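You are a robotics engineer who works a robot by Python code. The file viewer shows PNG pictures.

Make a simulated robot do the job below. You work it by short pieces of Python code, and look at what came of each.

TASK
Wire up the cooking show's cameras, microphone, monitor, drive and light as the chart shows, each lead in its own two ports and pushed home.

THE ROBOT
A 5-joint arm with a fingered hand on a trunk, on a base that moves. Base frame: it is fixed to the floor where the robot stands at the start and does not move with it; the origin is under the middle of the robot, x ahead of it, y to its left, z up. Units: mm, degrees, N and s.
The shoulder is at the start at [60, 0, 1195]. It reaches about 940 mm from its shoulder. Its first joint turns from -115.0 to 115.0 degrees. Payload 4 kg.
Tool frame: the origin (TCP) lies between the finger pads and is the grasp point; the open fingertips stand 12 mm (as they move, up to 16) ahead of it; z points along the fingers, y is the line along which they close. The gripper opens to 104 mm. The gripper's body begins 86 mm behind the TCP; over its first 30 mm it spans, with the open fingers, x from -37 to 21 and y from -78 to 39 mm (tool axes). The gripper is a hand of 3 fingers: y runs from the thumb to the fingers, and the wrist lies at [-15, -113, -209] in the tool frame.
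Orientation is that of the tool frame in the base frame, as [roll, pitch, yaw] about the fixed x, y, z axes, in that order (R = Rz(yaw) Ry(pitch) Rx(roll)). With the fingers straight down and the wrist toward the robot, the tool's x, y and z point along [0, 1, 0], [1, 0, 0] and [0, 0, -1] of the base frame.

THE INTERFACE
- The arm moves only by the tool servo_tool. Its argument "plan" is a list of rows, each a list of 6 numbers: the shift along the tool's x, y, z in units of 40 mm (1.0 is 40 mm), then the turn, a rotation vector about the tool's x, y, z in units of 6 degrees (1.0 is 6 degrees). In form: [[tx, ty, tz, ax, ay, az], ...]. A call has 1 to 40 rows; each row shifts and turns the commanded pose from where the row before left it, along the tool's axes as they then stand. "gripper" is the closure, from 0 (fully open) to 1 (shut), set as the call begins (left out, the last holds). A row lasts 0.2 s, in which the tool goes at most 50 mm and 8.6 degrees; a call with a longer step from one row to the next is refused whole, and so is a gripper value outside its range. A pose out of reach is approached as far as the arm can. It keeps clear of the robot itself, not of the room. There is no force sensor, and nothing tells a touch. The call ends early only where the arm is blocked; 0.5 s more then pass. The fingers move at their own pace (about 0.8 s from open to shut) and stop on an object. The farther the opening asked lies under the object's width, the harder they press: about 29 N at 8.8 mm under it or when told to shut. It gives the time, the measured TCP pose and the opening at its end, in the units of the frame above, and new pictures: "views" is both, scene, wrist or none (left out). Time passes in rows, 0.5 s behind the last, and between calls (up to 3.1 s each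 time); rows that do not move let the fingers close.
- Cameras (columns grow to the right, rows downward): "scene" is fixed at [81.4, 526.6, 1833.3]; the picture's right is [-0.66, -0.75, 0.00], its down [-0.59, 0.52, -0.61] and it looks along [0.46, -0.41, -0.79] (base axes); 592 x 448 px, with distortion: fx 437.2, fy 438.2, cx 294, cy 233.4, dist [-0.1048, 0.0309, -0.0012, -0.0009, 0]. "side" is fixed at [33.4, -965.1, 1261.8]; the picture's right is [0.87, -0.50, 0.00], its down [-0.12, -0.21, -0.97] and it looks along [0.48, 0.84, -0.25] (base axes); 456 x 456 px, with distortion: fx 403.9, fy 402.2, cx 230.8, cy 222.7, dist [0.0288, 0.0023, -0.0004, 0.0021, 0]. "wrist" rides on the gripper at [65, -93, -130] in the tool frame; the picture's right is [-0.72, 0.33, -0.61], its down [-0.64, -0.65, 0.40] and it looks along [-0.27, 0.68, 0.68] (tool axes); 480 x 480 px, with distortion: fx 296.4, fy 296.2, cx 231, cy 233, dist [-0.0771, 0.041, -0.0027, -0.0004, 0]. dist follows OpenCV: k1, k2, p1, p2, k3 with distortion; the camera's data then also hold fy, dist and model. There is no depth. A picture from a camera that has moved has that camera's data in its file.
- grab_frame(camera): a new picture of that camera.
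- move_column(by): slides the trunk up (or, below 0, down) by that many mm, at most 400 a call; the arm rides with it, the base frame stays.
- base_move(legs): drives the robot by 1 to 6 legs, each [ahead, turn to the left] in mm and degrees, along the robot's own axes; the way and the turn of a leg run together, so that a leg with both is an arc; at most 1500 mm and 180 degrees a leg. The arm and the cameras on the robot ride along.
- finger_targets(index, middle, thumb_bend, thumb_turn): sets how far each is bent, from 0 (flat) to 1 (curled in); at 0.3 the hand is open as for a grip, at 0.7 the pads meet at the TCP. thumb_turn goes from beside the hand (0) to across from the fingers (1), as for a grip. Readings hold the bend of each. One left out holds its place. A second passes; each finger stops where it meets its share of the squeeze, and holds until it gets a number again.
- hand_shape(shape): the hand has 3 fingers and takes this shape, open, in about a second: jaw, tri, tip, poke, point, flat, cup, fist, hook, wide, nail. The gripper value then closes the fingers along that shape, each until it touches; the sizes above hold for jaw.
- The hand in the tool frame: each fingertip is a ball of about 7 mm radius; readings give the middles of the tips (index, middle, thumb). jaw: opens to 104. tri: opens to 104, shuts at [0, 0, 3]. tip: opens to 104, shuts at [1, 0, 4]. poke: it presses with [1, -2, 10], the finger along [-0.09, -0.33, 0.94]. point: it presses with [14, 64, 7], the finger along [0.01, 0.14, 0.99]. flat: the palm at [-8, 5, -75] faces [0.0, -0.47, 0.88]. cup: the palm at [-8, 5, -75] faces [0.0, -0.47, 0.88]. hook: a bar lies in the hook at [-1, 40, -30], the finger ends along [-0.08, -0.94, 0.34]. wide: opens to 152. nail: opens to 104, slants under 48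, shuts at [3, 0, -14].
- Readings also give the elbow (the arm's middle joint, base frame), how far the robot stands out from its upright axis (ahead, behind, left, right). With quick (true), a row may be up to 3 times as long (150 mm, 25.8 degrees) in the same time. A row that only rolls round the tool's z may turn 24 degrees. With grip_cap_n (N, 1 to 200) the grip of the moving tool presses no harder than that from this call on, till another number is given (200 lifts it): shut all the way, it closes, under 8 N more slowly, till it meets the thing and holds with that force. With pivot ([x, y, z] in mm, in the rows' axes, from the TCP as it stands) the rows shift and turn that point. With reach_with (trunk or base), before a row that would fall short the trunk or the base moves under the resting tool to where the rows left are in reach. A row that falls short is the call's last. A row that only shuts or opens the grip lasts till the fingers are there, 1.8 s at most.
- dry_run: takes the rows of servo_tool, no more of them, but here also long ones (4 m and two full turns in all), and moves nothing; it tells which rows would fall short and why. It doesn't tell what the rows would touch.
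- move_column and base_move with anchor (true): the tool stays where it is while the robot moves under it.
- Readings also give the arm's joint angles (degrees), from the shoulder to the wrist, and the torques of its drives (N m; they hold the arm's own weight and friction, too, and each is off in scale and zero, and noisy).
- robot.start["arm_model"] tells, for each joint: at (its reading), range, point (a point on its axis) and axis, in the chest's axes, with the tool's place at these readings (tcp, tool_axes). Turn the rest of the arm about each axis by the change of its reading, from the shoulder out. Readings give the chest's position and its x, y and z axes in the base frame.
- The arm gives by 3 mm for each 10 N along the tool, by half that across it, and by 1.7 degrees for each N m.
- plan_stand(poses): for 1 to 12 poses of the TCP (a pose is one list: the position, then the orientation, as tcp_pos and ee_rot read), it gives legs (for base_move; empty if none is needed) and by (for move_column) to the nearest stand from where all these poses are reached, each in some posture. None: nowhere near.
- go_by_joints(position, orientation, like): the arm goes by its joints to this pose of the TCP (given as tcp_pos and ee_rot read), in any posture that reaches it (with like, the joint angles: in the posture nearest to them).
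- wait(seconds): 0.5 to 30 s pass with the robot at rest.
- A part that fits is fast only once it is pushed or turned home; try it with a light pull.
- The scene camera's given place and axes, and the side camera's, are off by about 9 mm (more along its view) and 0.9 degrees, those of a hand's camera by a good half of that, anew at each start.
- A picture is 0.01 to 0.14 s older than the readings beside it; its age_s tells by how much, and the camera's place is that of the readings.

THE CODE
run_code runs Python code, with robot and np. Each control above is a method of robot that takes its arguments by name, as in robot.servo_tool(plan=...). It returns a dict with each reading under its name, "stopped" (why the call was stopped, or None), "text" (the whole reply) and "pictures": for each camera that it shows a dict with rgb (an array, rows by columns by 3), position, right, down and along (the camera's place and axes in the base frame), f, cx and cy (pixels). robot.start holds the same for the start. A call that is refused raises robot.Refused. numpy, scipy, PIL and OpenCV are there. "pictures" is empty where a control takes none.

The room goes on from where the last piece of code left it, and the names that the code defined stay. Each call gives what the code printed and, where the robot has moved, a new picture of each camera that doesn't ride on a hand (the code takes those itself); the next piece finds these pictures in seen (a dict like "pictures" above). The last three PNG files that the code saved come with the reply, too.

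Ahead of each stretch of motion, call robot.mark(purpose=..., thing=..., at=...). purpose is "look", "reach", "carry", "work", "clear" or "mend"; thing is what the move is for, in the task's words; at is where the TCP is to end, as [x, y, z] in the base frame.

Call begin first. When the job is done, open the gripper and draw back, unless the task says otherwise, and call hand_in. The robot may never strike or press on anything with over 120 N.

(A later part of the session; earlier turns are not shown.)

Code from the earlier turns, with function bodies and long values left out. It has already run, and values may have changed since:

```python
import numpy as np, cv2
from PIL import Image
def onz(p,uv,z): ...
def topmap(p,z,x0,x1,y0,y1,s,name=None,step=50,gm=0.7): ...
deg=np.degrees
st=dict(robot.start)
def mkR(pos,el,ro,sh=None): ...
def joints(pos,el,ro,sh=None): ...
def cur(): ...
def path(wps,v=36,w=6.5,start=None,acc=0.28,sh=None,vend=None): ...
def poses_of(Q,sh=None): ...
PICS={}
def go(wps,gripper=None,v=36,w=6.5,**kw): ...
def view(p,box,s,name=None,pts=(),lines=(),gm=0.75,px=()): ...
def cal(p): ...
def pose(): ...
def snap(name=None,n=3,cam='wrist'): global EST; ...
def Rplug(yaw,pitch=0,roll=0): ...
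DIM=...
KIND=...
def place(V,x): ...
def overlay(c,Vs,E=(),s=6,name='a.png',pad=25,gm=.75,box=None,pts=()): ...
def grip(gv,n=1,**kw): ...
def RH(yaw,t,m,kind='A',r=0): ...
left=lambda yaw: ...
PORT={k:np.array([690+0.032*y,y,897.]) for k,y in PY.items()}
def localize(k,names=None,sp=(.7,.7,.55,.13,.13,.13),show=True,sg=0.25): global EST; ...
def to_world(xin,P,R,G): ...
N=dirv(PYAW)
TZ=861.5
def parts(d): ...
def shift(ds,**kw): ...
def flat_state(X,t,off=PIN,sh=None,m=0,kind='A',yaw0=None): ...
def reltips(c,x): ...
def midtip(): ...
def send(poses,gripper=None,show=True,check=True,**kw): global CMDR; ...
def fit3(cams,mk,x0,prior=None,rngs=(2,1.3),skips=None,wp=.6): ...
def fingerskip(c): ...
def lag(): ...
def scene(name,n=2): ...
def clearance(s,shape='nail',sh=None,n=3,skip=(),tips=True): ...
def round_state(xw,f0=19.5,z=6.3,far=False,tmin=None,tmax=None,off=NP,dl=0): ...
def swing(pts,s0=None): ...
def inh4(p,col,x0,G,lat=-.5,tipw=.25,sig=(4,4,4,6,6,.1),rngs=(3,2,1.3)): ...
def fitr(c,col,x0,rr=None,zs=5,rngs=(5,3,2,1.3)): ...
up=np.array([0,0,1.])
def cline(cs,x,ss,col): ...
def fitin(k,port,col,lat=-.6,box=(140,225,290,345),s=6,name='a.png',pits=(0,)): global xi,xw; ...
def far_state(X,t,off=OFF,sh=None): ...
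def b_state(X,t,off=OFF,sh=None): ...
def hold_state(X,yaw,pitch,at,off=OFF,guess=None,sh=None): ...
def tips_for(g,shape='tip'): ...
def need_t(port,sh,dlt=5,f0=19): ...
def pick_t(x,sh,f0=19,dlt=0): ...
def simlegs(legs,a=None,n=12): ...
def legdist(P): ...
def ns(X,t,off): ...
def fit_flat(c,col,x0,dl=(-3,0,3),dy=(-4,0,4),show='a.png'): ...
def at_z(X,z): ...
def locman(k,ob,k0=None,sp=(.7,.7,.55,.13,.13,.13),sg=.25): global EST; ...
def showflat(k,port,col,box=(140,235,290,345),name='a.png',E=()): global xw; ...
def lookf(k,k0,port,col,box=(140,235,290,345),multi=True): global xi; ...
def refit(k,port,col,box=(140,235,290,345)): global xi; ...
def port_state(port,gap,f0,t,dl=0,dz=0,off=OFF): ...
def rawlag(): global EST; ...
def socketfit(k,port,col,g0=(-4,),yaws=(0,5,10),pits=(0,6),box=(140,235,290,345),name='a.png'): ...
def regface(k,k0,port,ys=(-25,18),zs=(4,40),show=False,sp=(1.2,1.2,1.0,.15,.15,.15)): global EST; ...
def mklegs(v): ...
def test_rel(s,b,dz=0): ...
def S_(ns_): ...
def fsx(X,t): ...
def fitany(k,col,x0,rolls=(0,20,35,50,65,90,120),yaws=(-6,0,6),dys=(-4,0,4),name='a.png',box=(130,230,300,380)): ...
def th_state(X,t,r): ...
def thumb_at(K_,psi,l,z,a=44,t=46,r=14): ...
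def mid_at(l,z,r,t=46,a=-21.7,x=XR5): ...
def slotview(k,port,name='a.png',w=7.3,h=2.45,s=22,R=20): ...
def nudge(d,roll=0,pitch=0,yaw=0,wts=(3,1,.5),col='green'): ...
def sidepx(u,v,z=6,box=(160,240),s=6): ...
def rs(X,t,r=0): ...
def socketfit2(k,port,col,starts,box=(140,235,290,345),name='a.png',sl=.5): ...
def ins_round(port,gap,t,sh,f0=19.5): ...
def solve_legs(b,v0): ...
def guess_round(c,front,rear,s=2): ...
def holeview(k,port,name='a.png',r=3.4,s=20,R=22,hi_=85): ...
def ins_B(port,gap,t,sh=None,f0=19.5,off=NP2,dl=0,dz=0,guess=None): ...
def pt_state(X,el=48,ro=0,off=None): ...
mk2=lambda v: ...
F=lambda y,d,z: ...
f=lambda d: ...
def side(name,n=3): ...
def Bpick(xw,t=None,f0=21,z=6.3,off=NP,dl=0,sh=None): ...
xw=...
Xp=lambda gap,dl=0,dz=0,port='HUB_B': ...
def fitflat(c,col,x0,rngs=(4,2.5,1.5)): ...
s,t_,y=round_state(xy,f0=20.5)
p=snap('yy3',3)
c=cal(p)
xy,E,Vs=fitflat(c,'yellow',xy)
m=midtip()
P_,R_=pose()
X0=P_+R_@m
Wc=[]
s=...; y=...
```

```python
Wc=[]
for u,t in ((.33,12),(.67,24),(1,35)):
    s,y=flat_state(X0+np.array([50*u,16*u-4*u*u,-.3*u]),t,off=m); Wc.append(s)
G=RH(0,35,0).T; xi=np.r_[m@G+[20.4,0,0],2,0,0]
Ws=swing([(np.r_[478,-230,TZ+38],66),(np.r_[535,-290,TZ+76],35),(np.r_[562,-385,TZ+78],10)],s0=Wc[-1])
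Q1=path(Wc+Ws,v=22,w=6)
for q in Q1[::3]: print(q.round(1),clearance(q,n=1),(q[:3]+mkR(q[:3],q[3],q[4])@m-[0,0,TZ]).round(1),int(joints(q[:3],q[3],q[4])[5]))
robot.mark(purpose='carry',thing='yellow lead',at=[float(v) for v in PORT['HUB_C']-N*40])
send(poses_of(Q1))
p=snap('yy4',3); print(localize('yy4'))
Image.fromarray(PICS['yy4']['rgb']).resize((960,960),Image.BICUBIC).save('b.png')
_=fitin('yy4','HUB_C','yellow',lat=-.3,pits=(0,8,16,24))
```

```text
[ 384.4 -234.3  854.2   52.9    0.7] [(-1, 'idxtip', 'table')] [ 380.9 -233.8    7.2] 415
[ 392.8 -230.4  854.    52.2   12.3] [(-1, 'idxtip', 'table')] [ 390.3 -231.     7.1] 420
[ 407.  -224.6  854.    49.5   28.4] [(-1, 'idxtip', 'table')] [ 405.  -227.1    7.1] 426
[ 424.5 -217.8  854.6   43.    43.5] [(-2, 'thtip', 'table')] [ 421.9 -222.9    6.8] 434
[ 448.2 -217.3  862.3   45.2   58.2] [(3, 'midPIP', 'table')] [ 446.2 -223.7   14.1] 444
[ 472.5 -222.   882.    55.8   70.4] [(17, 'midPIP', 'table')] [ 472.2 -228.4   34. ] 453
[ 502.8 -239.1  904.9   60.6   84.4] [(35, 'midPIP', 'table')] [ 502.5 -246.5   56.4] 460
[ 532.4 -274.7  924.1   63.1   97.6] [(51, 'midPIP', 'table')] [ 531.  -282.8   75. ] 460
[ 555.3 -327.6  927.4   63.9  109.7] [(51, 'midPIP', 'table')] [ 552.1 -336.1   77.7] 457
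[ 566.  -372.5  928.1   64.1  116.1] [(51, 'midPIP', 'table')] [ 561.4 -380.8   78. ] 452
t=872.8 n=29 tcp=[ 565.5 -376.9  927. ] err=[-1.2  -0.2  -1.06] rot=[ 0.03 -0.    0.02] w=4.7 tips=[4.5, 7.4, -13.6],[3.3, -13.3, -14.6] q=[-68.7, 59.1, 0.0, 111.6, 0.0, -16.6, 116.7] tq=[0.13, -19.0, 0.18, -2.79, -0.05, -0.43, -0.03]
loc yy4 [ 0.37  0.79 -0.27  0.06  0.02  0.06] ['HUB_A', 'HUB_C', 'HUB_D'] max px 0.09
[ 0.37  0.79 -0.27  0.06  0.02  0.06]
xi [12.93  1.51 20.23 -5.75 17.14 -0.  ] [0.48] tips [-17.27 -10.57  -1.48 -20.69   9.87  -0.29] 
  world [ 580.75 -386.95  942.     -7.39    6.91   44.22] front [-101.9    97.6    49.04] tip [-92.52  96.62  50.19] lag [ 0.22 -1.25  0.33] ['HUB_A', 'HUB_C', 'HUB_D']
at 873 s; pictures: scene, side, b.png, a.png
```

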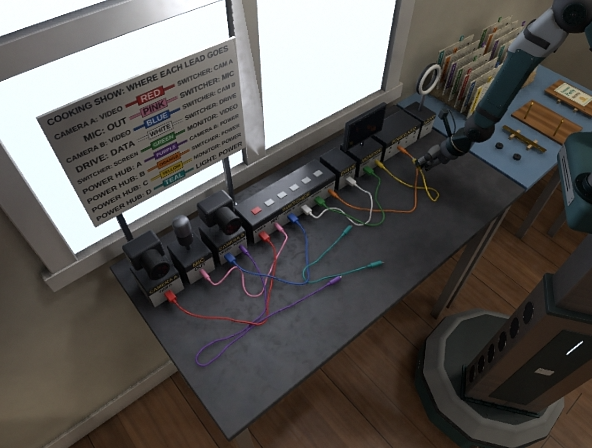

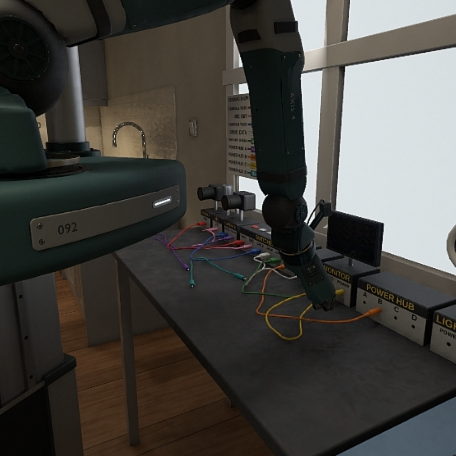

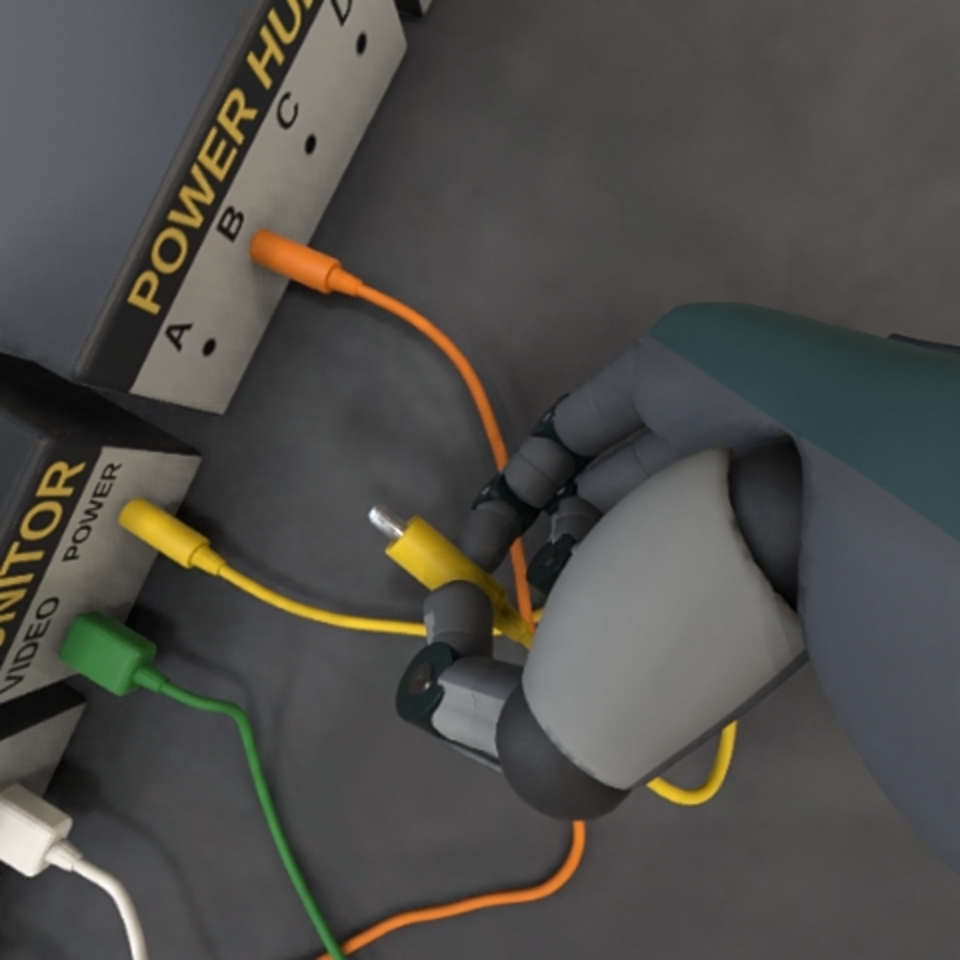

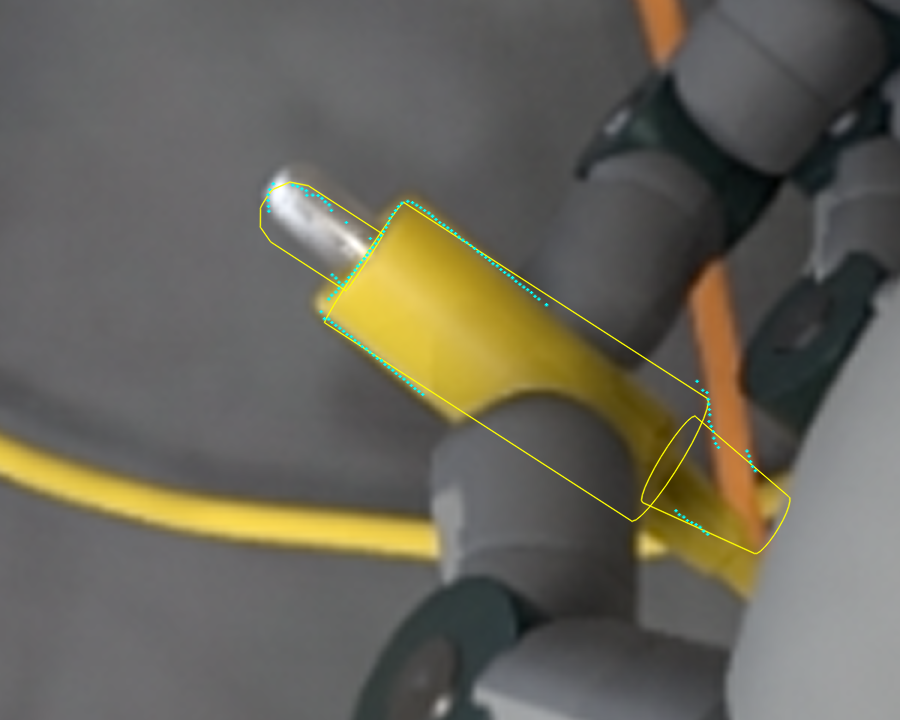

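```python
def fitany(k,col,lat,pits=(0,10,20,30,40),yaws=(-12,0,12),f0=20,box=(140,225,290,345),s=6,show=True):
    global xi,xw
    p=PICS[k]; c=cal(p); m=(p['tips'][0]+p['tips'][2])/2@G; out=[]
    for dp in pits:
        for dy in yaws:
            x_=np.r_[m+Rplug(dy,dp)@[f0,-lat,0],dy,dp,0]
            try:
                for rn in ((6,4,2.5),(2,1.5,1.2)): x_,sd,E,res,q=inh4(p,col,x_,G,lat=lat,tipw=.15,sig=(6,6,6,12,12,.1),rngs=rn)
            except Exception as e: continue
            out.append((len(E)/(res[0]+.1),x_,E,res,q))
    out.sort(key=lambda o:-o[0])
    for o in out[:3]: print(round(o[0]),o[1].round(1),o[3],o[4].ravel().round(1))
    sc,xi,E,res,q=out[0]; xw=to_world(xi,c['P'],c['R'],G); print('world',xw)
    Image.fromarray(overlay(c,[place(V,xw) for V in parts(DIM[KIND[col]])],E,s=s,name=None,box=np.array(box))).save('a.png')
fitany('yy4','yellow',-.3)
sd_=side('sd96',4); im=view(sd_,(240,265,390,355),6,gm=.55); cs=scene('sc96',4); im2=view(cs,(355,130,455,220),6,gm=.55)
Image.fromarray(np.hstack([im,im2])).save('b.png')
```

```text
707 [12.9  1.4 21.3 -6.  28.7 -0. ] [0.17] [-17.7 -10.5   1.  -20.9   9.9   2.9]
682 [12.9  1.4 21.3 -6.1 28.6 -0. ] [0.18] [-17.7 -10.5   1.  -20.9   9.9   2.9]
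682 [12.9  1.4 21.3 -6.1 28.6 -0. ] [0.18] [-17.7 -10.5   1.  -20.9   9.9   2.9]
world [ 580.9  -387.79  942.7   -15.86   14.89   45.72]
at 873 s; pictures: a.png, b.png
```

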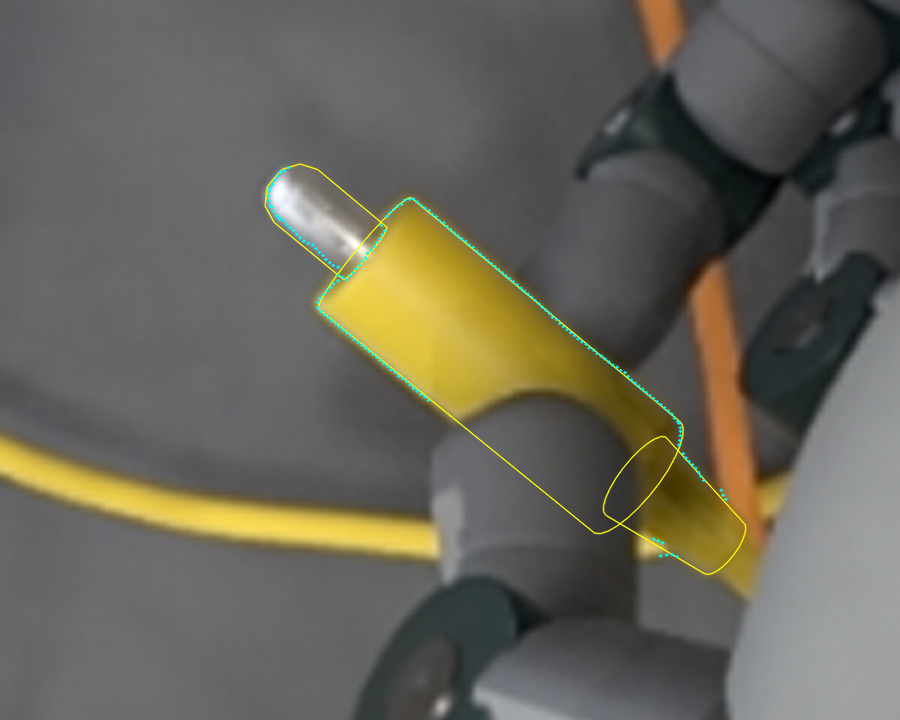

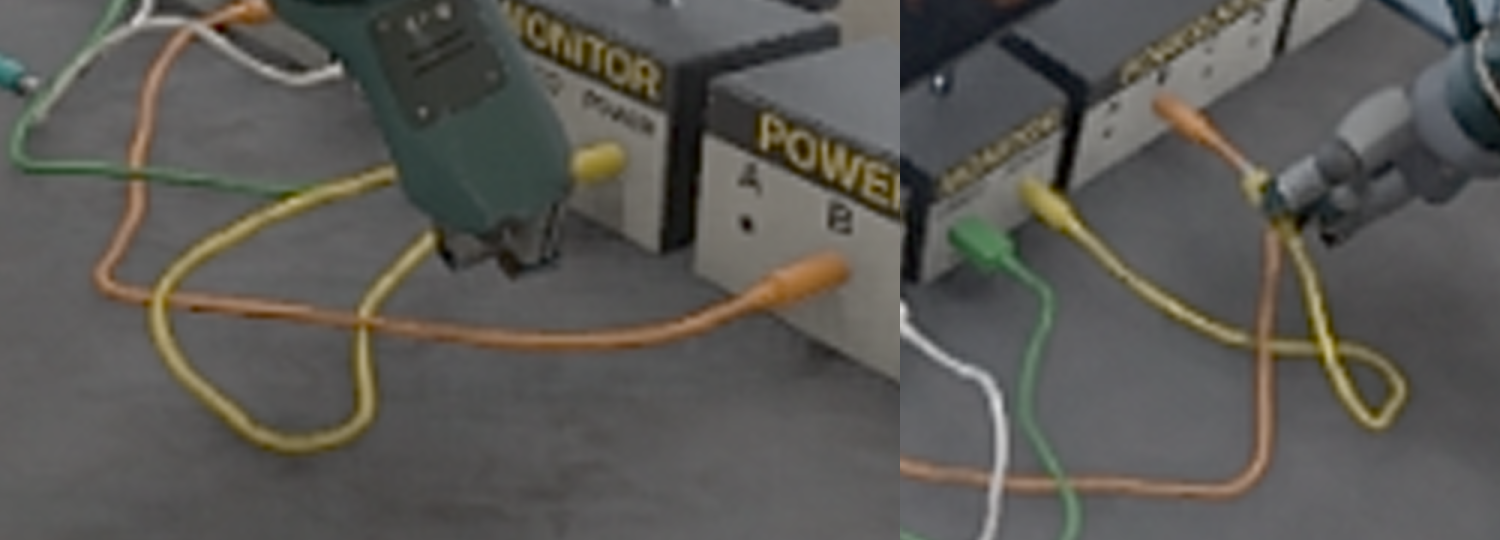

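```python
def dens(P,n=8):
    P=np.array(P,float); return np.vstack([P[i]+(P[i+1]-P[i])*u for i in range(len(P)-1) for u in np.arange(n)/n]+[P[-1]])
def rayd(c,uv):
    a=onz(c,uv,TZ); d=a-c['position']; return d/np.linalg.norm(d)
def tri(c1,u1,c2,u2):
    d1,d2=rayd(c1,u1),rayd(c2,u2); t=np.linalg.lstsq(np.c_[d1,-d2],c2['position']-c1['position'],rcond=None)[0]
    a,b=c1['position']+t[0]*d1,c2['position']+t[1]*d2; return (a+b)/2,np.linalg.norm(a-b)
S=(dens([(432,240),(385,285),(365,320),(366,370),(365,415),(340,440),(305,445),(265,437),(215,397),(175,352),(157,310),(170,275),(220,235),(290,202),(345,183),(390,172)])+.5)/6-.5+[240,265]
C=(dens(np.array([(1130,277),(1190,320),(1240,342),(1300,347),(1350,349),(1385,365),(1402,388),(1395,412),(1378,425),(1355,400),(1330,357),(1315,300),(1300,255),(1285,225)])-[900,0])+.5)/6-.5+[355,130]
M=np.array([[tri(sd_,a,cs,b)[1] for b in C] for a in S]); Dm=np.full(M.shape,1e9); Dm[0]=M[0]
for i in range(1,len(S)):
    for j in range(len(C)): Dm[i,j]=M[i,j]+Dm[i-1,max(0,j-3):j+1].min()
j=int(Dm[-1].argmin()); out=[]
for i in range(len(S)-1,-1,-1):
    out.append((i,j)); j=max(0,j-3)+int(Dm[i-1,max(0,j-3):j+1].argmin()) if i else j
for i,j in out[::-6]: X,e=tri(sd_,S[i],cs,C[j]); print((X-[0,0,TZ]).round(0),round(e,1))
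for t in (0,6,12,20):
    s=ins_round('HUB_C',6.5,t,None); print(t,clearance(s,n=4),clearance(ins_round('HUB_C',0,t,None),n=2))
```

```text
[ 592. -346.   20.] 1.6
[ 570. -352.   14.] 0.2
[ 554. -359.   10.] 0.5
[ 543. -367.    5.] 0.8
[ 533. -381.    0.] 0.8
[ 520. -396.   -2.] 0.4
[ 503. -410.    1.] 0.0
[ 492. -414.    1.] 0.6
[ 482. -413.    2.] 0.2
[ 473. -408.    4.] 0.6
[ 465. -400.   10.] 0.9
[ 460. -389.   17.] 0.0
[ 457. -371.   19.] 7.1
[ 464. -359.   26.] 0.9
[ 467. -354.   33.] 1.1
[ 476. -353.   41.] 0.4
[ 489. -356.   49.] 0.1
[ 504. -364.   58.] 1.0
[ 517. -371.   64.] 0.5
[ 528. -377.   69.] 1.4
[ 538. -382.   71.] 0.7
0 [(5, 'idxMCP', 'boxes'), (5, 'palm', 'boxes'), (5, 'thMCP', 'boxes'), (9, 'idxDIP', 'table')] [(-2, 'idxMCP', 'boxes'), (-1, 'palm', 'boxes')]
6 [(9, 'idxDIP', 'table'), (9, 'thMCP', 'boxes'), (11, 'idxMCP', 'boxes'), (12, 'midPIP', 'table')] [(3, 'thMCP', 'boxes'), (5, 'idxMCP', 'boxes')]
12 [(9, 'idxDIP', 'table'), (11, 'midPIP', 'table'), (12, 'idxPIP', 'table'), (13, 'thMCP', 'boxes')] [(6, 'thMCP', 'boxes'), (9, 'idxDIP', 'table')]
20 [(8, 'idxDIP', 'table'), (9, 'midPIP', 'table'), (11, 'idxPIP', 'table'), (14, 'idxtip', 'table')] [(8, 'idxDIP', 'table'), (9, 'midPIP', 'table')]
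at 873 s; pictures: none, as the robot has not moved
```

```python
m=midtip(); s0=cur()
W=[s0+[-6,-45,10,0,5],s0+[-10,-100,0,0,9],s0+[-8,-130,-18,0,10]]
go(W,v=20,w=5)
p=snap('yy5',3); print(localize('yy5'))
fitany('yy5','yellow',-.3,pits=(20,30,40,50))
sd_=side('sd97',4); im=view(sd_,(260,275,410,365),6,gm=.55); cs=scene('sc97',4); im2=view(cs,(375,120,475,210),6,gm=.55)
Image.fromarray(np.hstack([im,im2])).save('b.png')
Image.fromarray(PICS['yy5']['rgb']).resize((960,960),Image.BICUBIC).save('c.png')
```

```text
t=875.5 n=11 tcp=[ 558.6 -506.   908.7] err=[ 0.98  0.05 -0.1 ] rot=[-0.01  0.18 -0.01] w=4.6 tips=[4.5, 7.4, -13.6],[2.5, -12.1, -16.3] q=[-55.1, 61.3, 0.0, 114.7, 0.0, -21.8, 126.5] tq=[-0.04, -19.18, 0.26, -1.77, -0.02, -0.47, -0.01]
loc yy5 [ 0.74 -0.04  0.01 -0.06 -0.01  0.06] ['HUB_A', 'HUB_C', 'HUB_D', 'LIGHT'] max px 0.1
[ 0.74 -0.04  0.01 -0.06 -0.01  0.06]
696 [11.9  2.6 23.1 -0.3 36.4  0. ] [0.16] [-18.4 -10.1   1.9 -20.4   9.4   4.7]
603 [12.3  1.9 22.3 -2.6 34.   0. ] [0.22] [-18.1 -10.    1.8 -20.9   9.3   5. ]
603 [12.4  1.9 22.3 -2.7 33.8  0. ] [0.22] [-18.1 -10.    1.8 -20.9   9.3   5. ]
world [ 567.62 -523.96  925.27  -42.32   21.1    53.24]
at 875 s; pictures: scene, side, a.png, b.png, c.png
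```

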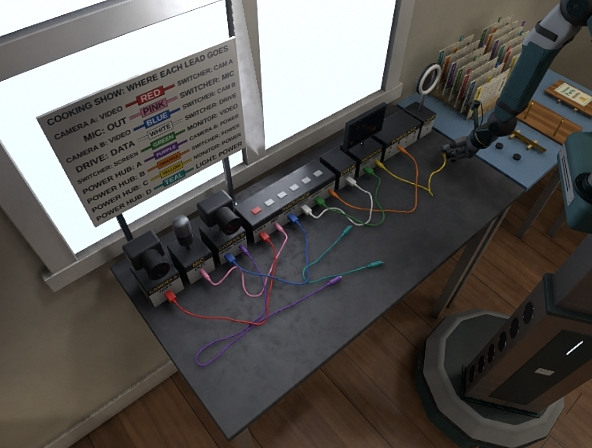

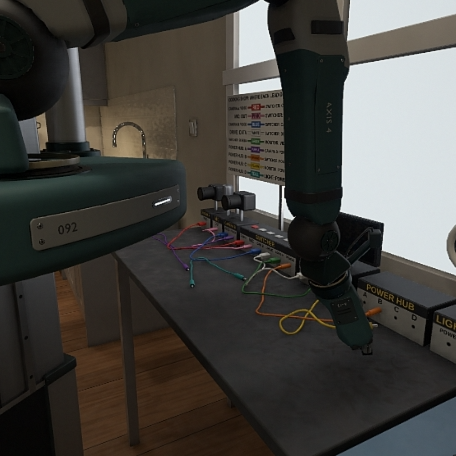

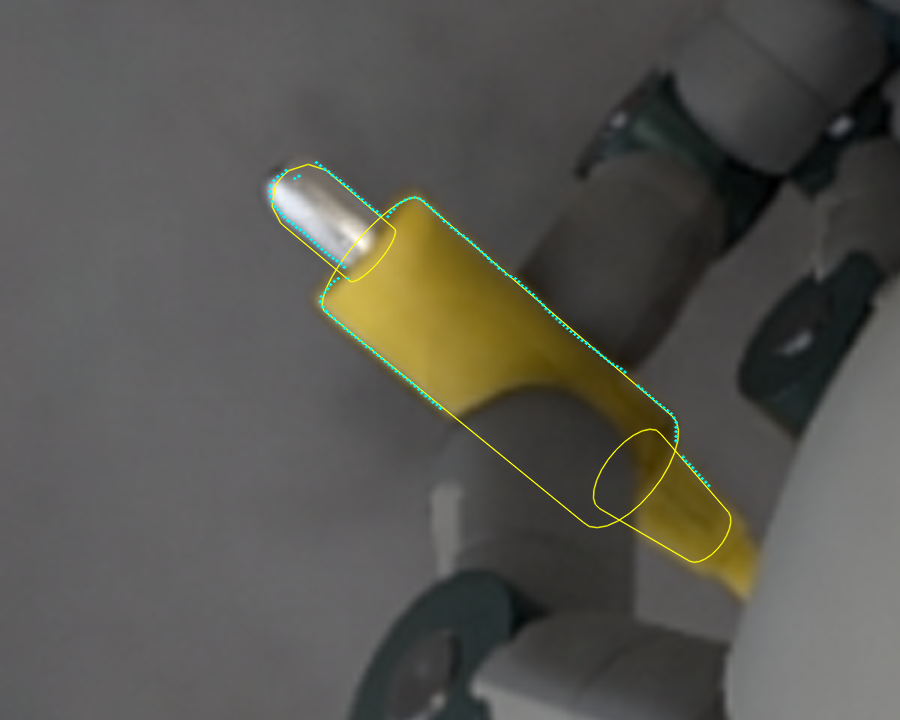

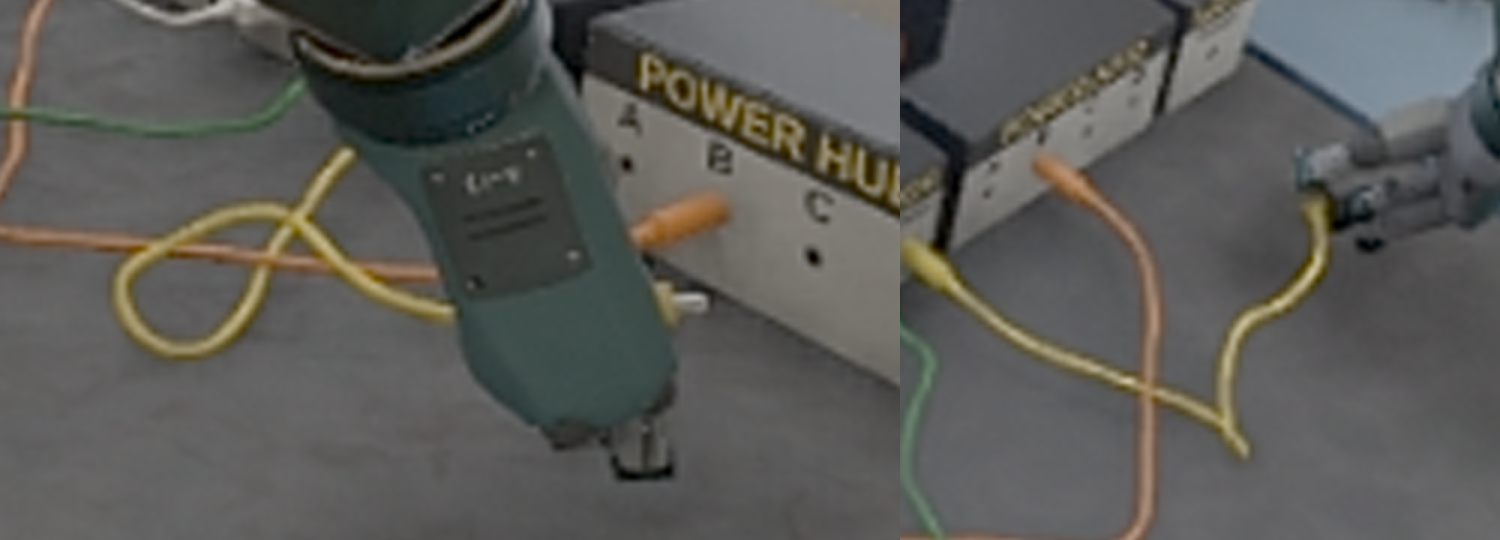

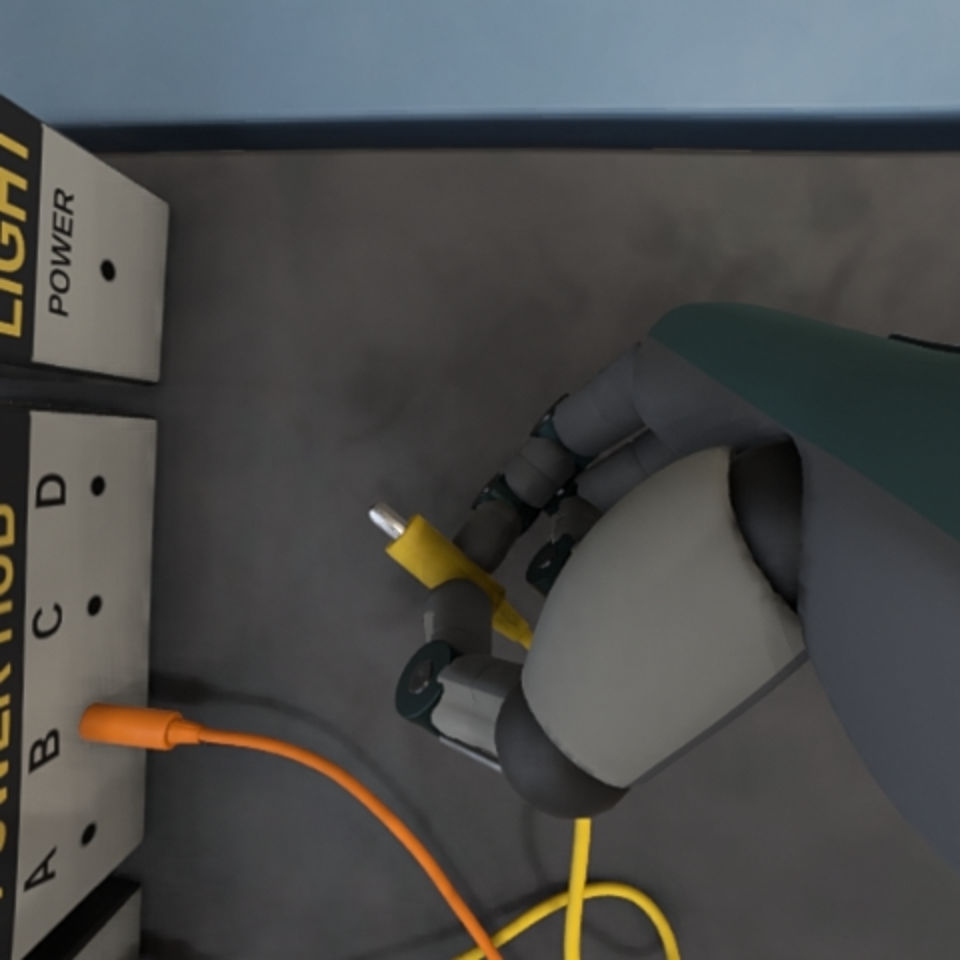

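```python
m=midtip(); print(m,cur())
sL,yL=far_state([515,-556,TZ+6.6],-8,off=m); print(sL,yL,joints(sL[:3],sL[3],sL[4]),clearance(sL,n=6))
Ws=swing([(np.r_[545,-520,TZ+44],-52),(np.r_[528,-540,TZ+26],-68)])
Q=path(Ws+[sL+[0,0,5,0,0],sL],v=22,w=7)
for q in Q: 
    R=mkR(q[:3],q[3],q[4]); a=R@G@Rplug(*xi[3:6])[:,0]
    print(q.round(1),clearance(q,n=2),(q[:3]+R@m-[0,0,TZ]).round(1),deg(np.arctan2(a[1],a[0])).round(),deg(np.arcsin(a[2])).round())
```

```text
[  3.5   -2.35 -14.95] [ 559.16 -505.89  908.49   64.29  126.52]
[ 512.04 -550.75  853.78  127.73  166.84] -83.57272021485166 [-52.62  83.5   60.75  73.47 166.84 636.48] [(-2, 'idxtip', 'table'), (-2, 'thtip', 'table'), (2, 'idxDIP', 'table'), (6, 'thIP', 'table'), (10, 'midPIP', 'table'), (19, 'idxPIP', 'table')]
[ 559.  -505.9  908.2   65.6  126.7] [(29, 'idxPIP', 'table'), (29, 'midPIP', 'table')] [ 552.  -513.5   58.3] -42.0 20.0
[ 558.7 -506.   907.4   68.8  127.3] [(30, 'idxPIP', 'table'), (30, 'midPIP', 'table')] [ 552.2 -513.6   57.8] -42.0 17.0
[ 557.8 -506.3  905.9   73.8  128.5] [(31, 'idxDIP', 'table'), (31, 'idxPIP', 'table')] [ 552.2 -513.9   56.7] -42.0 13.0
[ 556.1 -507.2  903.2   80.2  130.6] [(30, 'idxDIP', 'table'), (31, 'idxPIP', 'table')] [ 551.7 -514.8   54.6] -44.0 8.0
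[ 553.4 -508.9  899.5   86.5  133.6] [(28, 'idxDIP', 'table'), (31, 'idxPIP', 'table')] [ 550.1 -516.4   51.2] -46.0 3.0
[ 548.9 -512.1  893.4   91.3  138.4] [(23, 'idxDIP', 'table'), (28, 'idxPIP', 'table')] [ 546.  -519.3   45.3] -51.0 0.0
[ 542.7 -519.6  885.3   91.9  144.9] [(15, 'idxDIP', 'table'), (20, 'idxPIP', 'table')] [ 539.1 -526.4   37.2] -58.0 -0.0
[ 536.2 -529.5  877.5   92.1  151.2] [(8, 'idxDIP', 'table'), (13, 'idxPIP', 'table')] [ 531.8 -535.8   29.5] -65.0 0.0
[ 528.9 -537.5  871.4   94.6  156.7] [(3, 'idxDIP', 'table'), (7, 'idxtip', 'table')] [ 524.5 -543.3   23.6] -71.0 -1.0
[ 524.4 -541.4  869.3  100.7  159.6] [(4, 'idxDIP', 'table'), (7, 'idxtip', 'table')] [ 521.2 -547.    21.9] -74.0 -3.0
[ 520.8 -544.3  868.   107.2  161.8] [(6, 'idxDIP', 'table'), (7, 'idxtip', 'table')] [ 519.  -549.7   20.9] -77.0 -4.0
[ 517.7 -546.7  866.7  113.9  163.7] [(7, 'idxtip', 'table'), (8, 'idxDIP', 'table')] [ 517.4 -552.    19.8] -79.0 -5.0
[ 514.9 -548.7  865.   120.4  165.3] [(7, 'idxtip', 'table'), (9, 'idxDIP', 'table')] [ 516.1 -554.    18.1] -82.0 -6.0
[ 513.  -550.1  862.8  125.3  166.3] [(6, 'idxtip', 'table'), (7, 'thtip', 'table')] [ 515.3 -555.4   15.7] -83.0 -6.0
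[ 512.  -550.8  857.5  127.7  166.8] [(2, 'idxtip', 'table'), (2, 'thtip', 'table')] [ 515.  -556.    10.4] -84.0 -7.0
[ 512.  -550.8  853.8  127.7  166.8] [(-2, 'idxtip', 'table'), (-2, 'thtip', 'table')] [ 515.  -556.     6.6] -84.0 -7.0
at 875 s; pictures: none, as the robot has not moved
```

```python
print(st['time'],st['gripper_width'])
robot.mark(purpose='mend',thing='yellow lead',at=[float(v) for v in sL[:3]])
send(poses_of(Q))
p=snap('yy6',3); print(localize('yy6')); c=cal(p)
Image.fromarray(PICS['yy6']['rgb']).resize((960,960),Image.BICUBIC).save('c.png')
sd_=side('sd98',4); im=view(sd_,(260,285,410,375),6,gm=.55); cs=scene('sc98',4); im2=view(cs,(375,120,475,210),6,gm=.55)
Image.fromarray(np.hstack([im,im2])).save('b.png')
fitany('yy6','yellow',-.3,pits=(35,43,50),yaws=(-8,0,8))
```

```text
875.5 4.6
t=879.1 n=16 tcp=[ 511.2 -552.2  856.4] err=[-0.84 -1.45  2.62] rot=[-0.    0.   -0.03] w=4.7 tips=[4.3, 7.9, -14.6],[2.5, -12.1, -16.3] q=[-52.6, 83.0, 0.0, 61.5, 0.0, 73.2, 166.8] tq=[-0.54, -21.98, 0.17, -4.66, -0.01, 0.68, 0.15]
None
610 [10.3  1.8 25.5 -2.5 43.   0. ] [0.21] [-18.3 -10.4   2.  -20.5   9.5   4.5]
597 [10.3  1.8 25.5 -2.6 42.9  0. ] [0.21] [-18.3 -10.4   1.9 -20.5   9.5   4.5]
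597 [10.3  1.8 25.5 -2.6 43.   0. ] [0.21] [-18.3 -10.4   1.9 -20.5   9.5   4.5]
world [ 515.5  -576.51  867.75  -85.46   -0.01   -1.71]
at 879 s; pictures: scene, side, c.png, b.png, a.png
```

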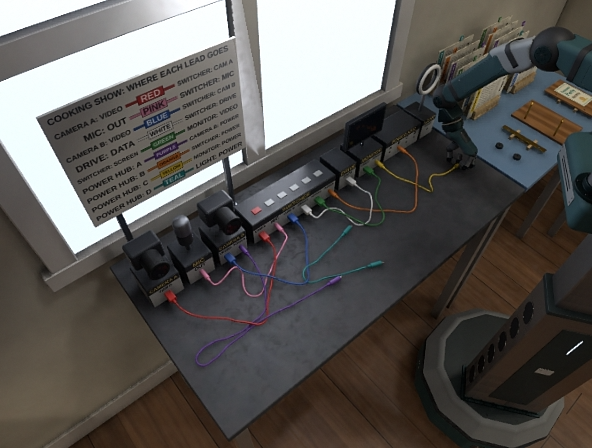

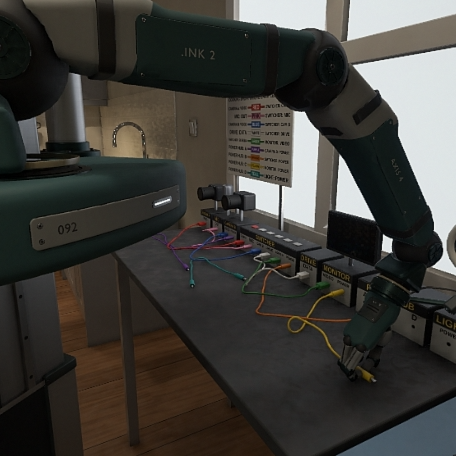

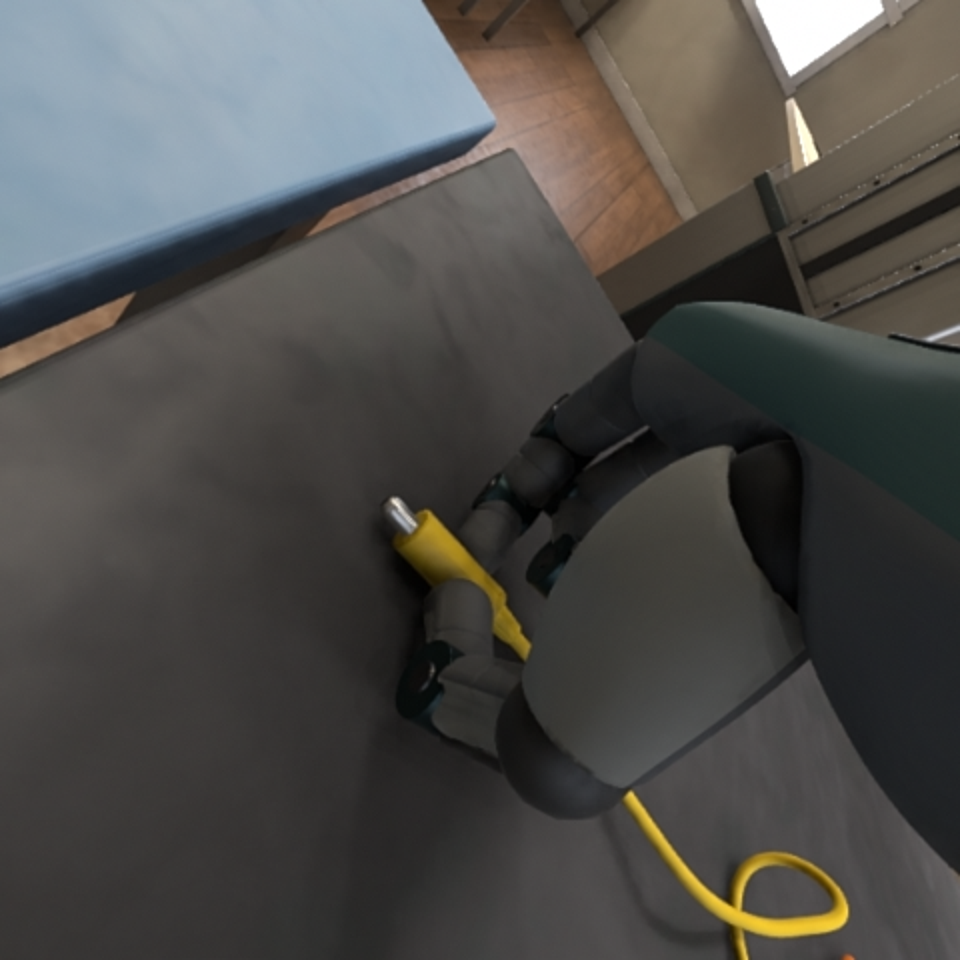

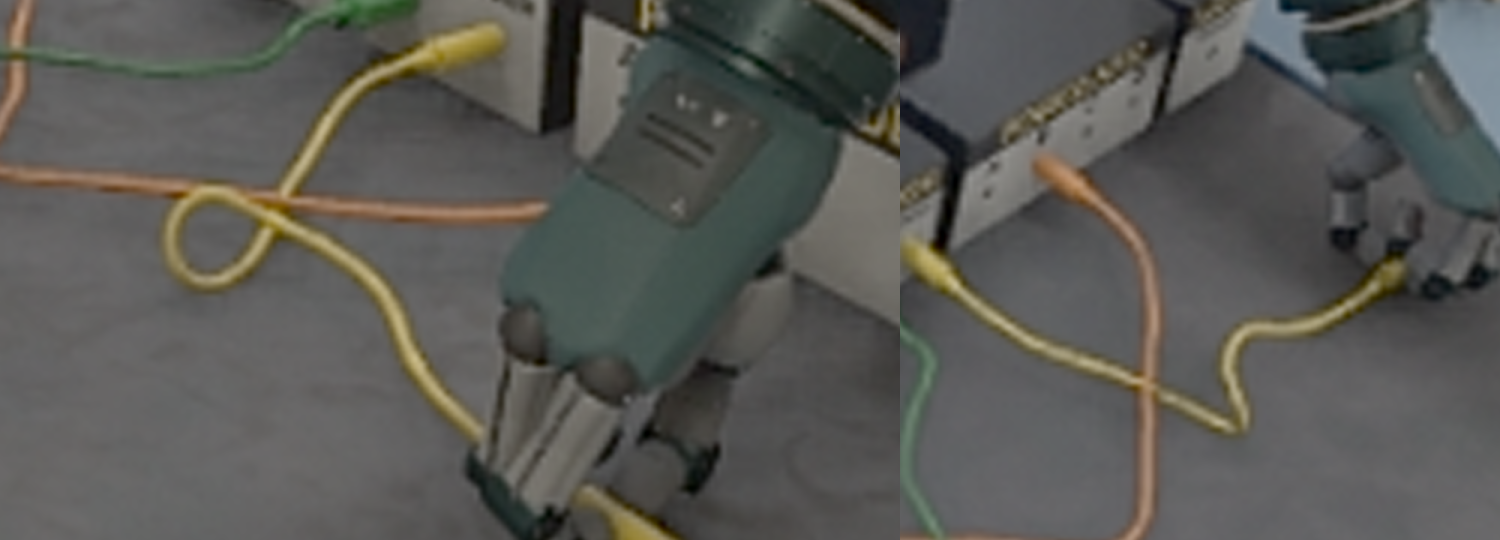

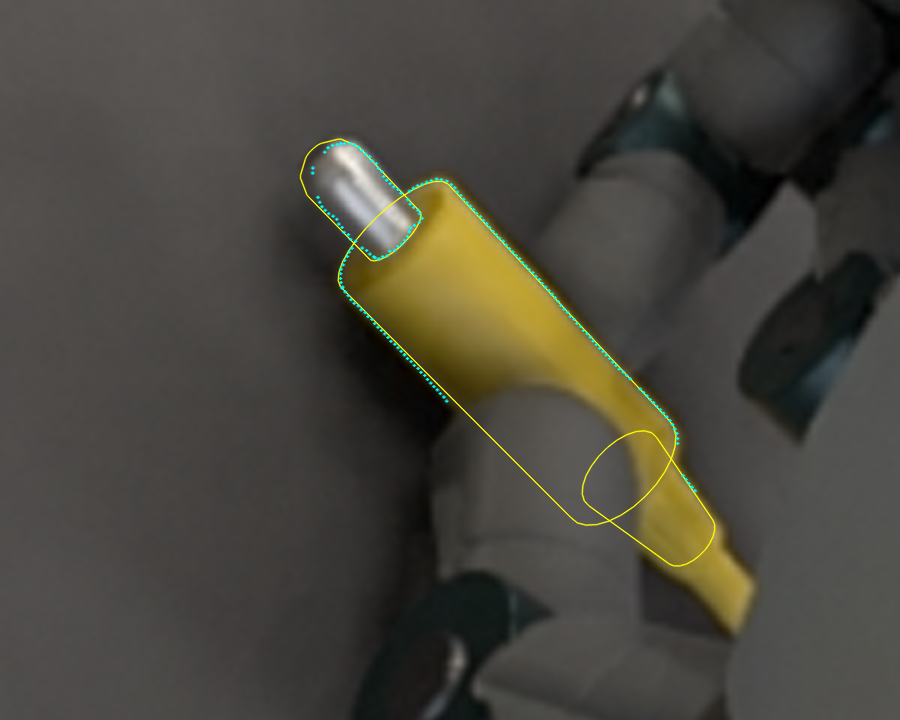

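```python
grip(0.81,n=1)
p=snap('yy7',3); c=cal(p)
Image.fromarray(PICS['yy7']['rgb']).resize((960,960),Image.BICUBIC).save('c.png')
xy=xw.copy(); xy[5]=0
try:
    xy,E,Vs=fitflat(c,'yellow',xy,rngs=(6,4,2.5,1.5)); overlay(c,Vs,E,s=8,name='a.png',pad=35)
except Exception as e: print(e)
print(lag())
```

```text
t=880.1 tcp=[511.2, -552.3, 856.2] w=20.2 tips=[[2.2, 17.2, -13.3], [-8.0, -2.7, -49.8], [2.6, -17.4, -15.1]] bend=[0.72, 0.94, 0.5, 1.0] tq=[-0.36, -22.52, 0.15, -4.62, -0.04, 0.77, 0.1]
plug [ 513.48 -572.02    6.08 -101.24   -1.04    0.  ] [0.08] tips [[-10.0, -21.6, 1.2], [-19.9, 11.6, 3.0]]
[ 0.5  -0.13 -2.23]
at 880 s; pictures: scene, side, c.png, a.png
```

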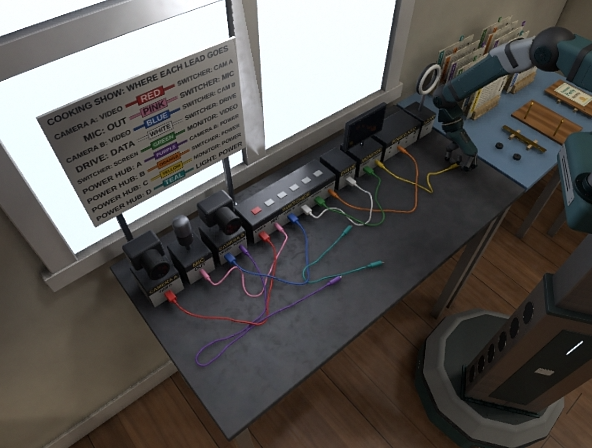

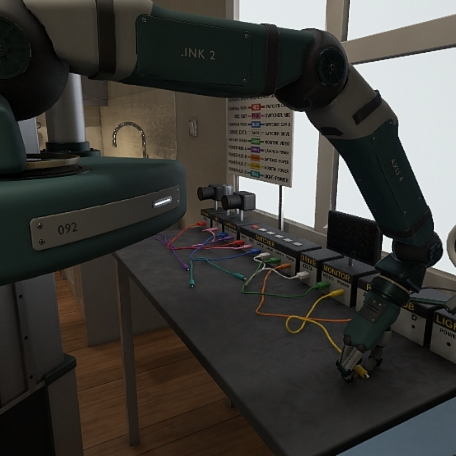

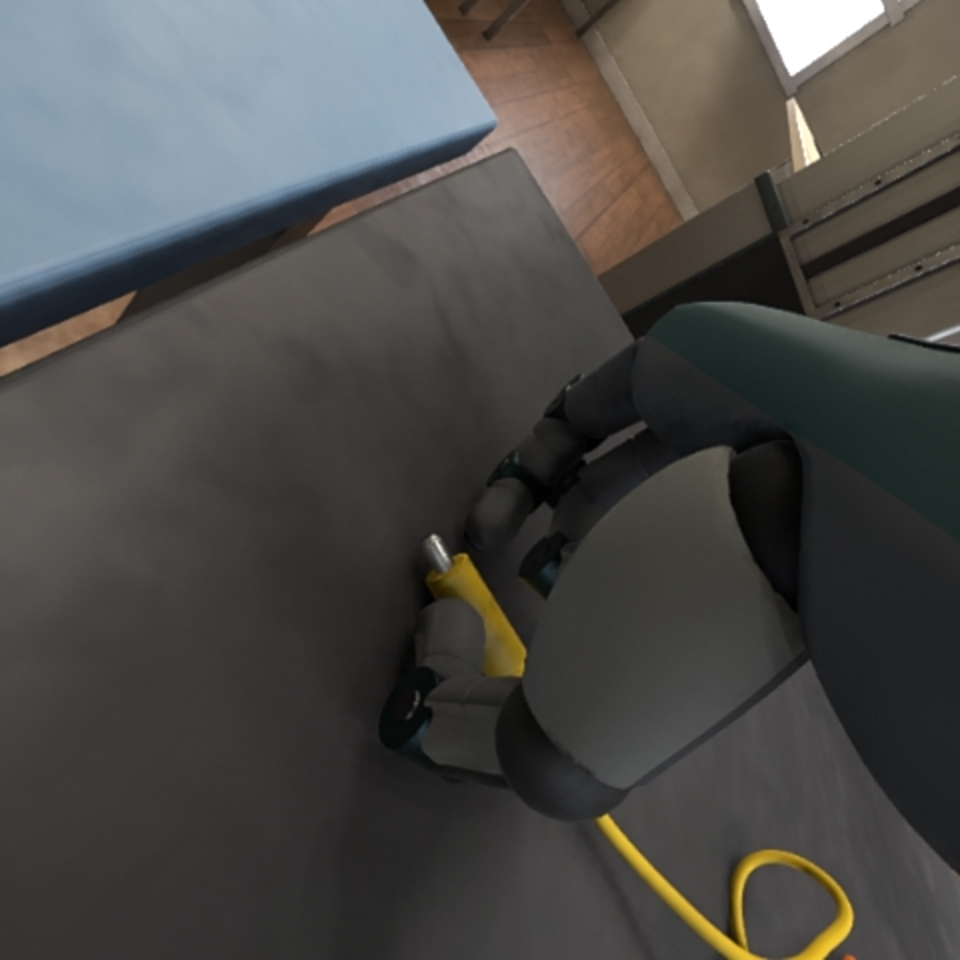

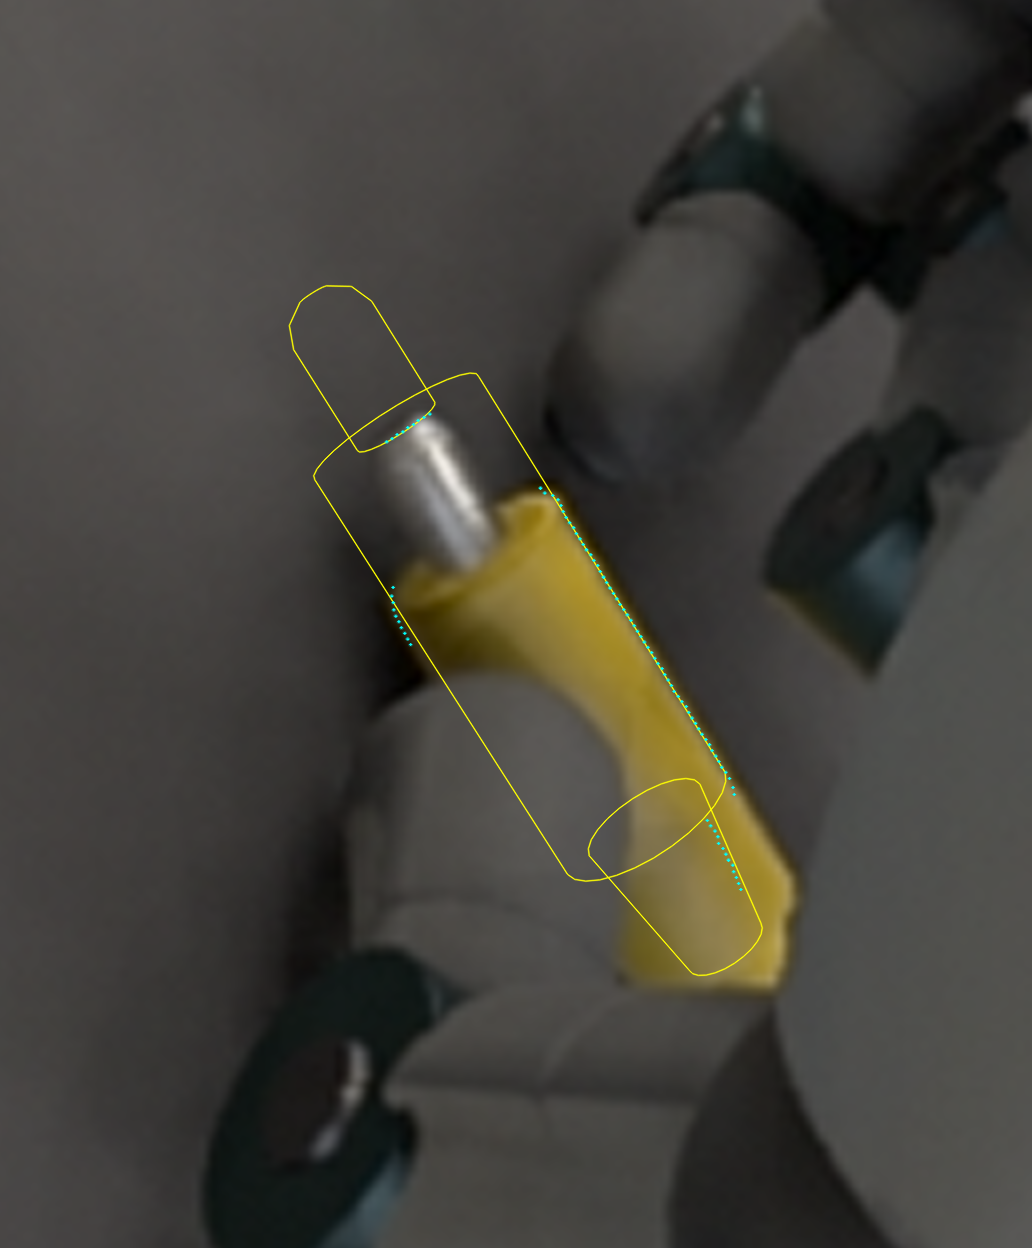

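```python
xy=guess_round(c,(449,572),(507,668)); print(xy)
xy,E,Vs=fitflat(c,'yellow',xy,rngs=(4,2.5,1.5)); overlay(c,Vs,E,s=8,name='a.png',pad=35)
print(cur(), [ (c['P']+c['R']@t_-[0,0,TZ]).round(1) for t_ in c['tips']])
cs=scene('sc99',5); sd_=side('sd99',4)
Image.fromarray(np.vstack([topmap(cs,TZ+5,440,700,-620,-300,3,step=20),topmap(sd_,TZ+5,440,700,-620,-300,3,step=20)])).save('b.png')
```

```text
[ 515.22 -561.46  867.35 -101.85    0.      0.  ]
plug [ 514.72 -562.86    5.63 -100.37   -0.63    0.  ] [0.16] tips [[-1.1, -21.0, 1.7], [-10.5, 12.3, 3.4]]
[ 510.93 -552.06  855.94  127.71  166.71] [array([ 494.3, -558. ,    7.3]), array([ 513.5, -550.8,   44.9]), array([ 528.7, -554.8,    9. ])]
at 880 s; pictures: a.png, b.png
```

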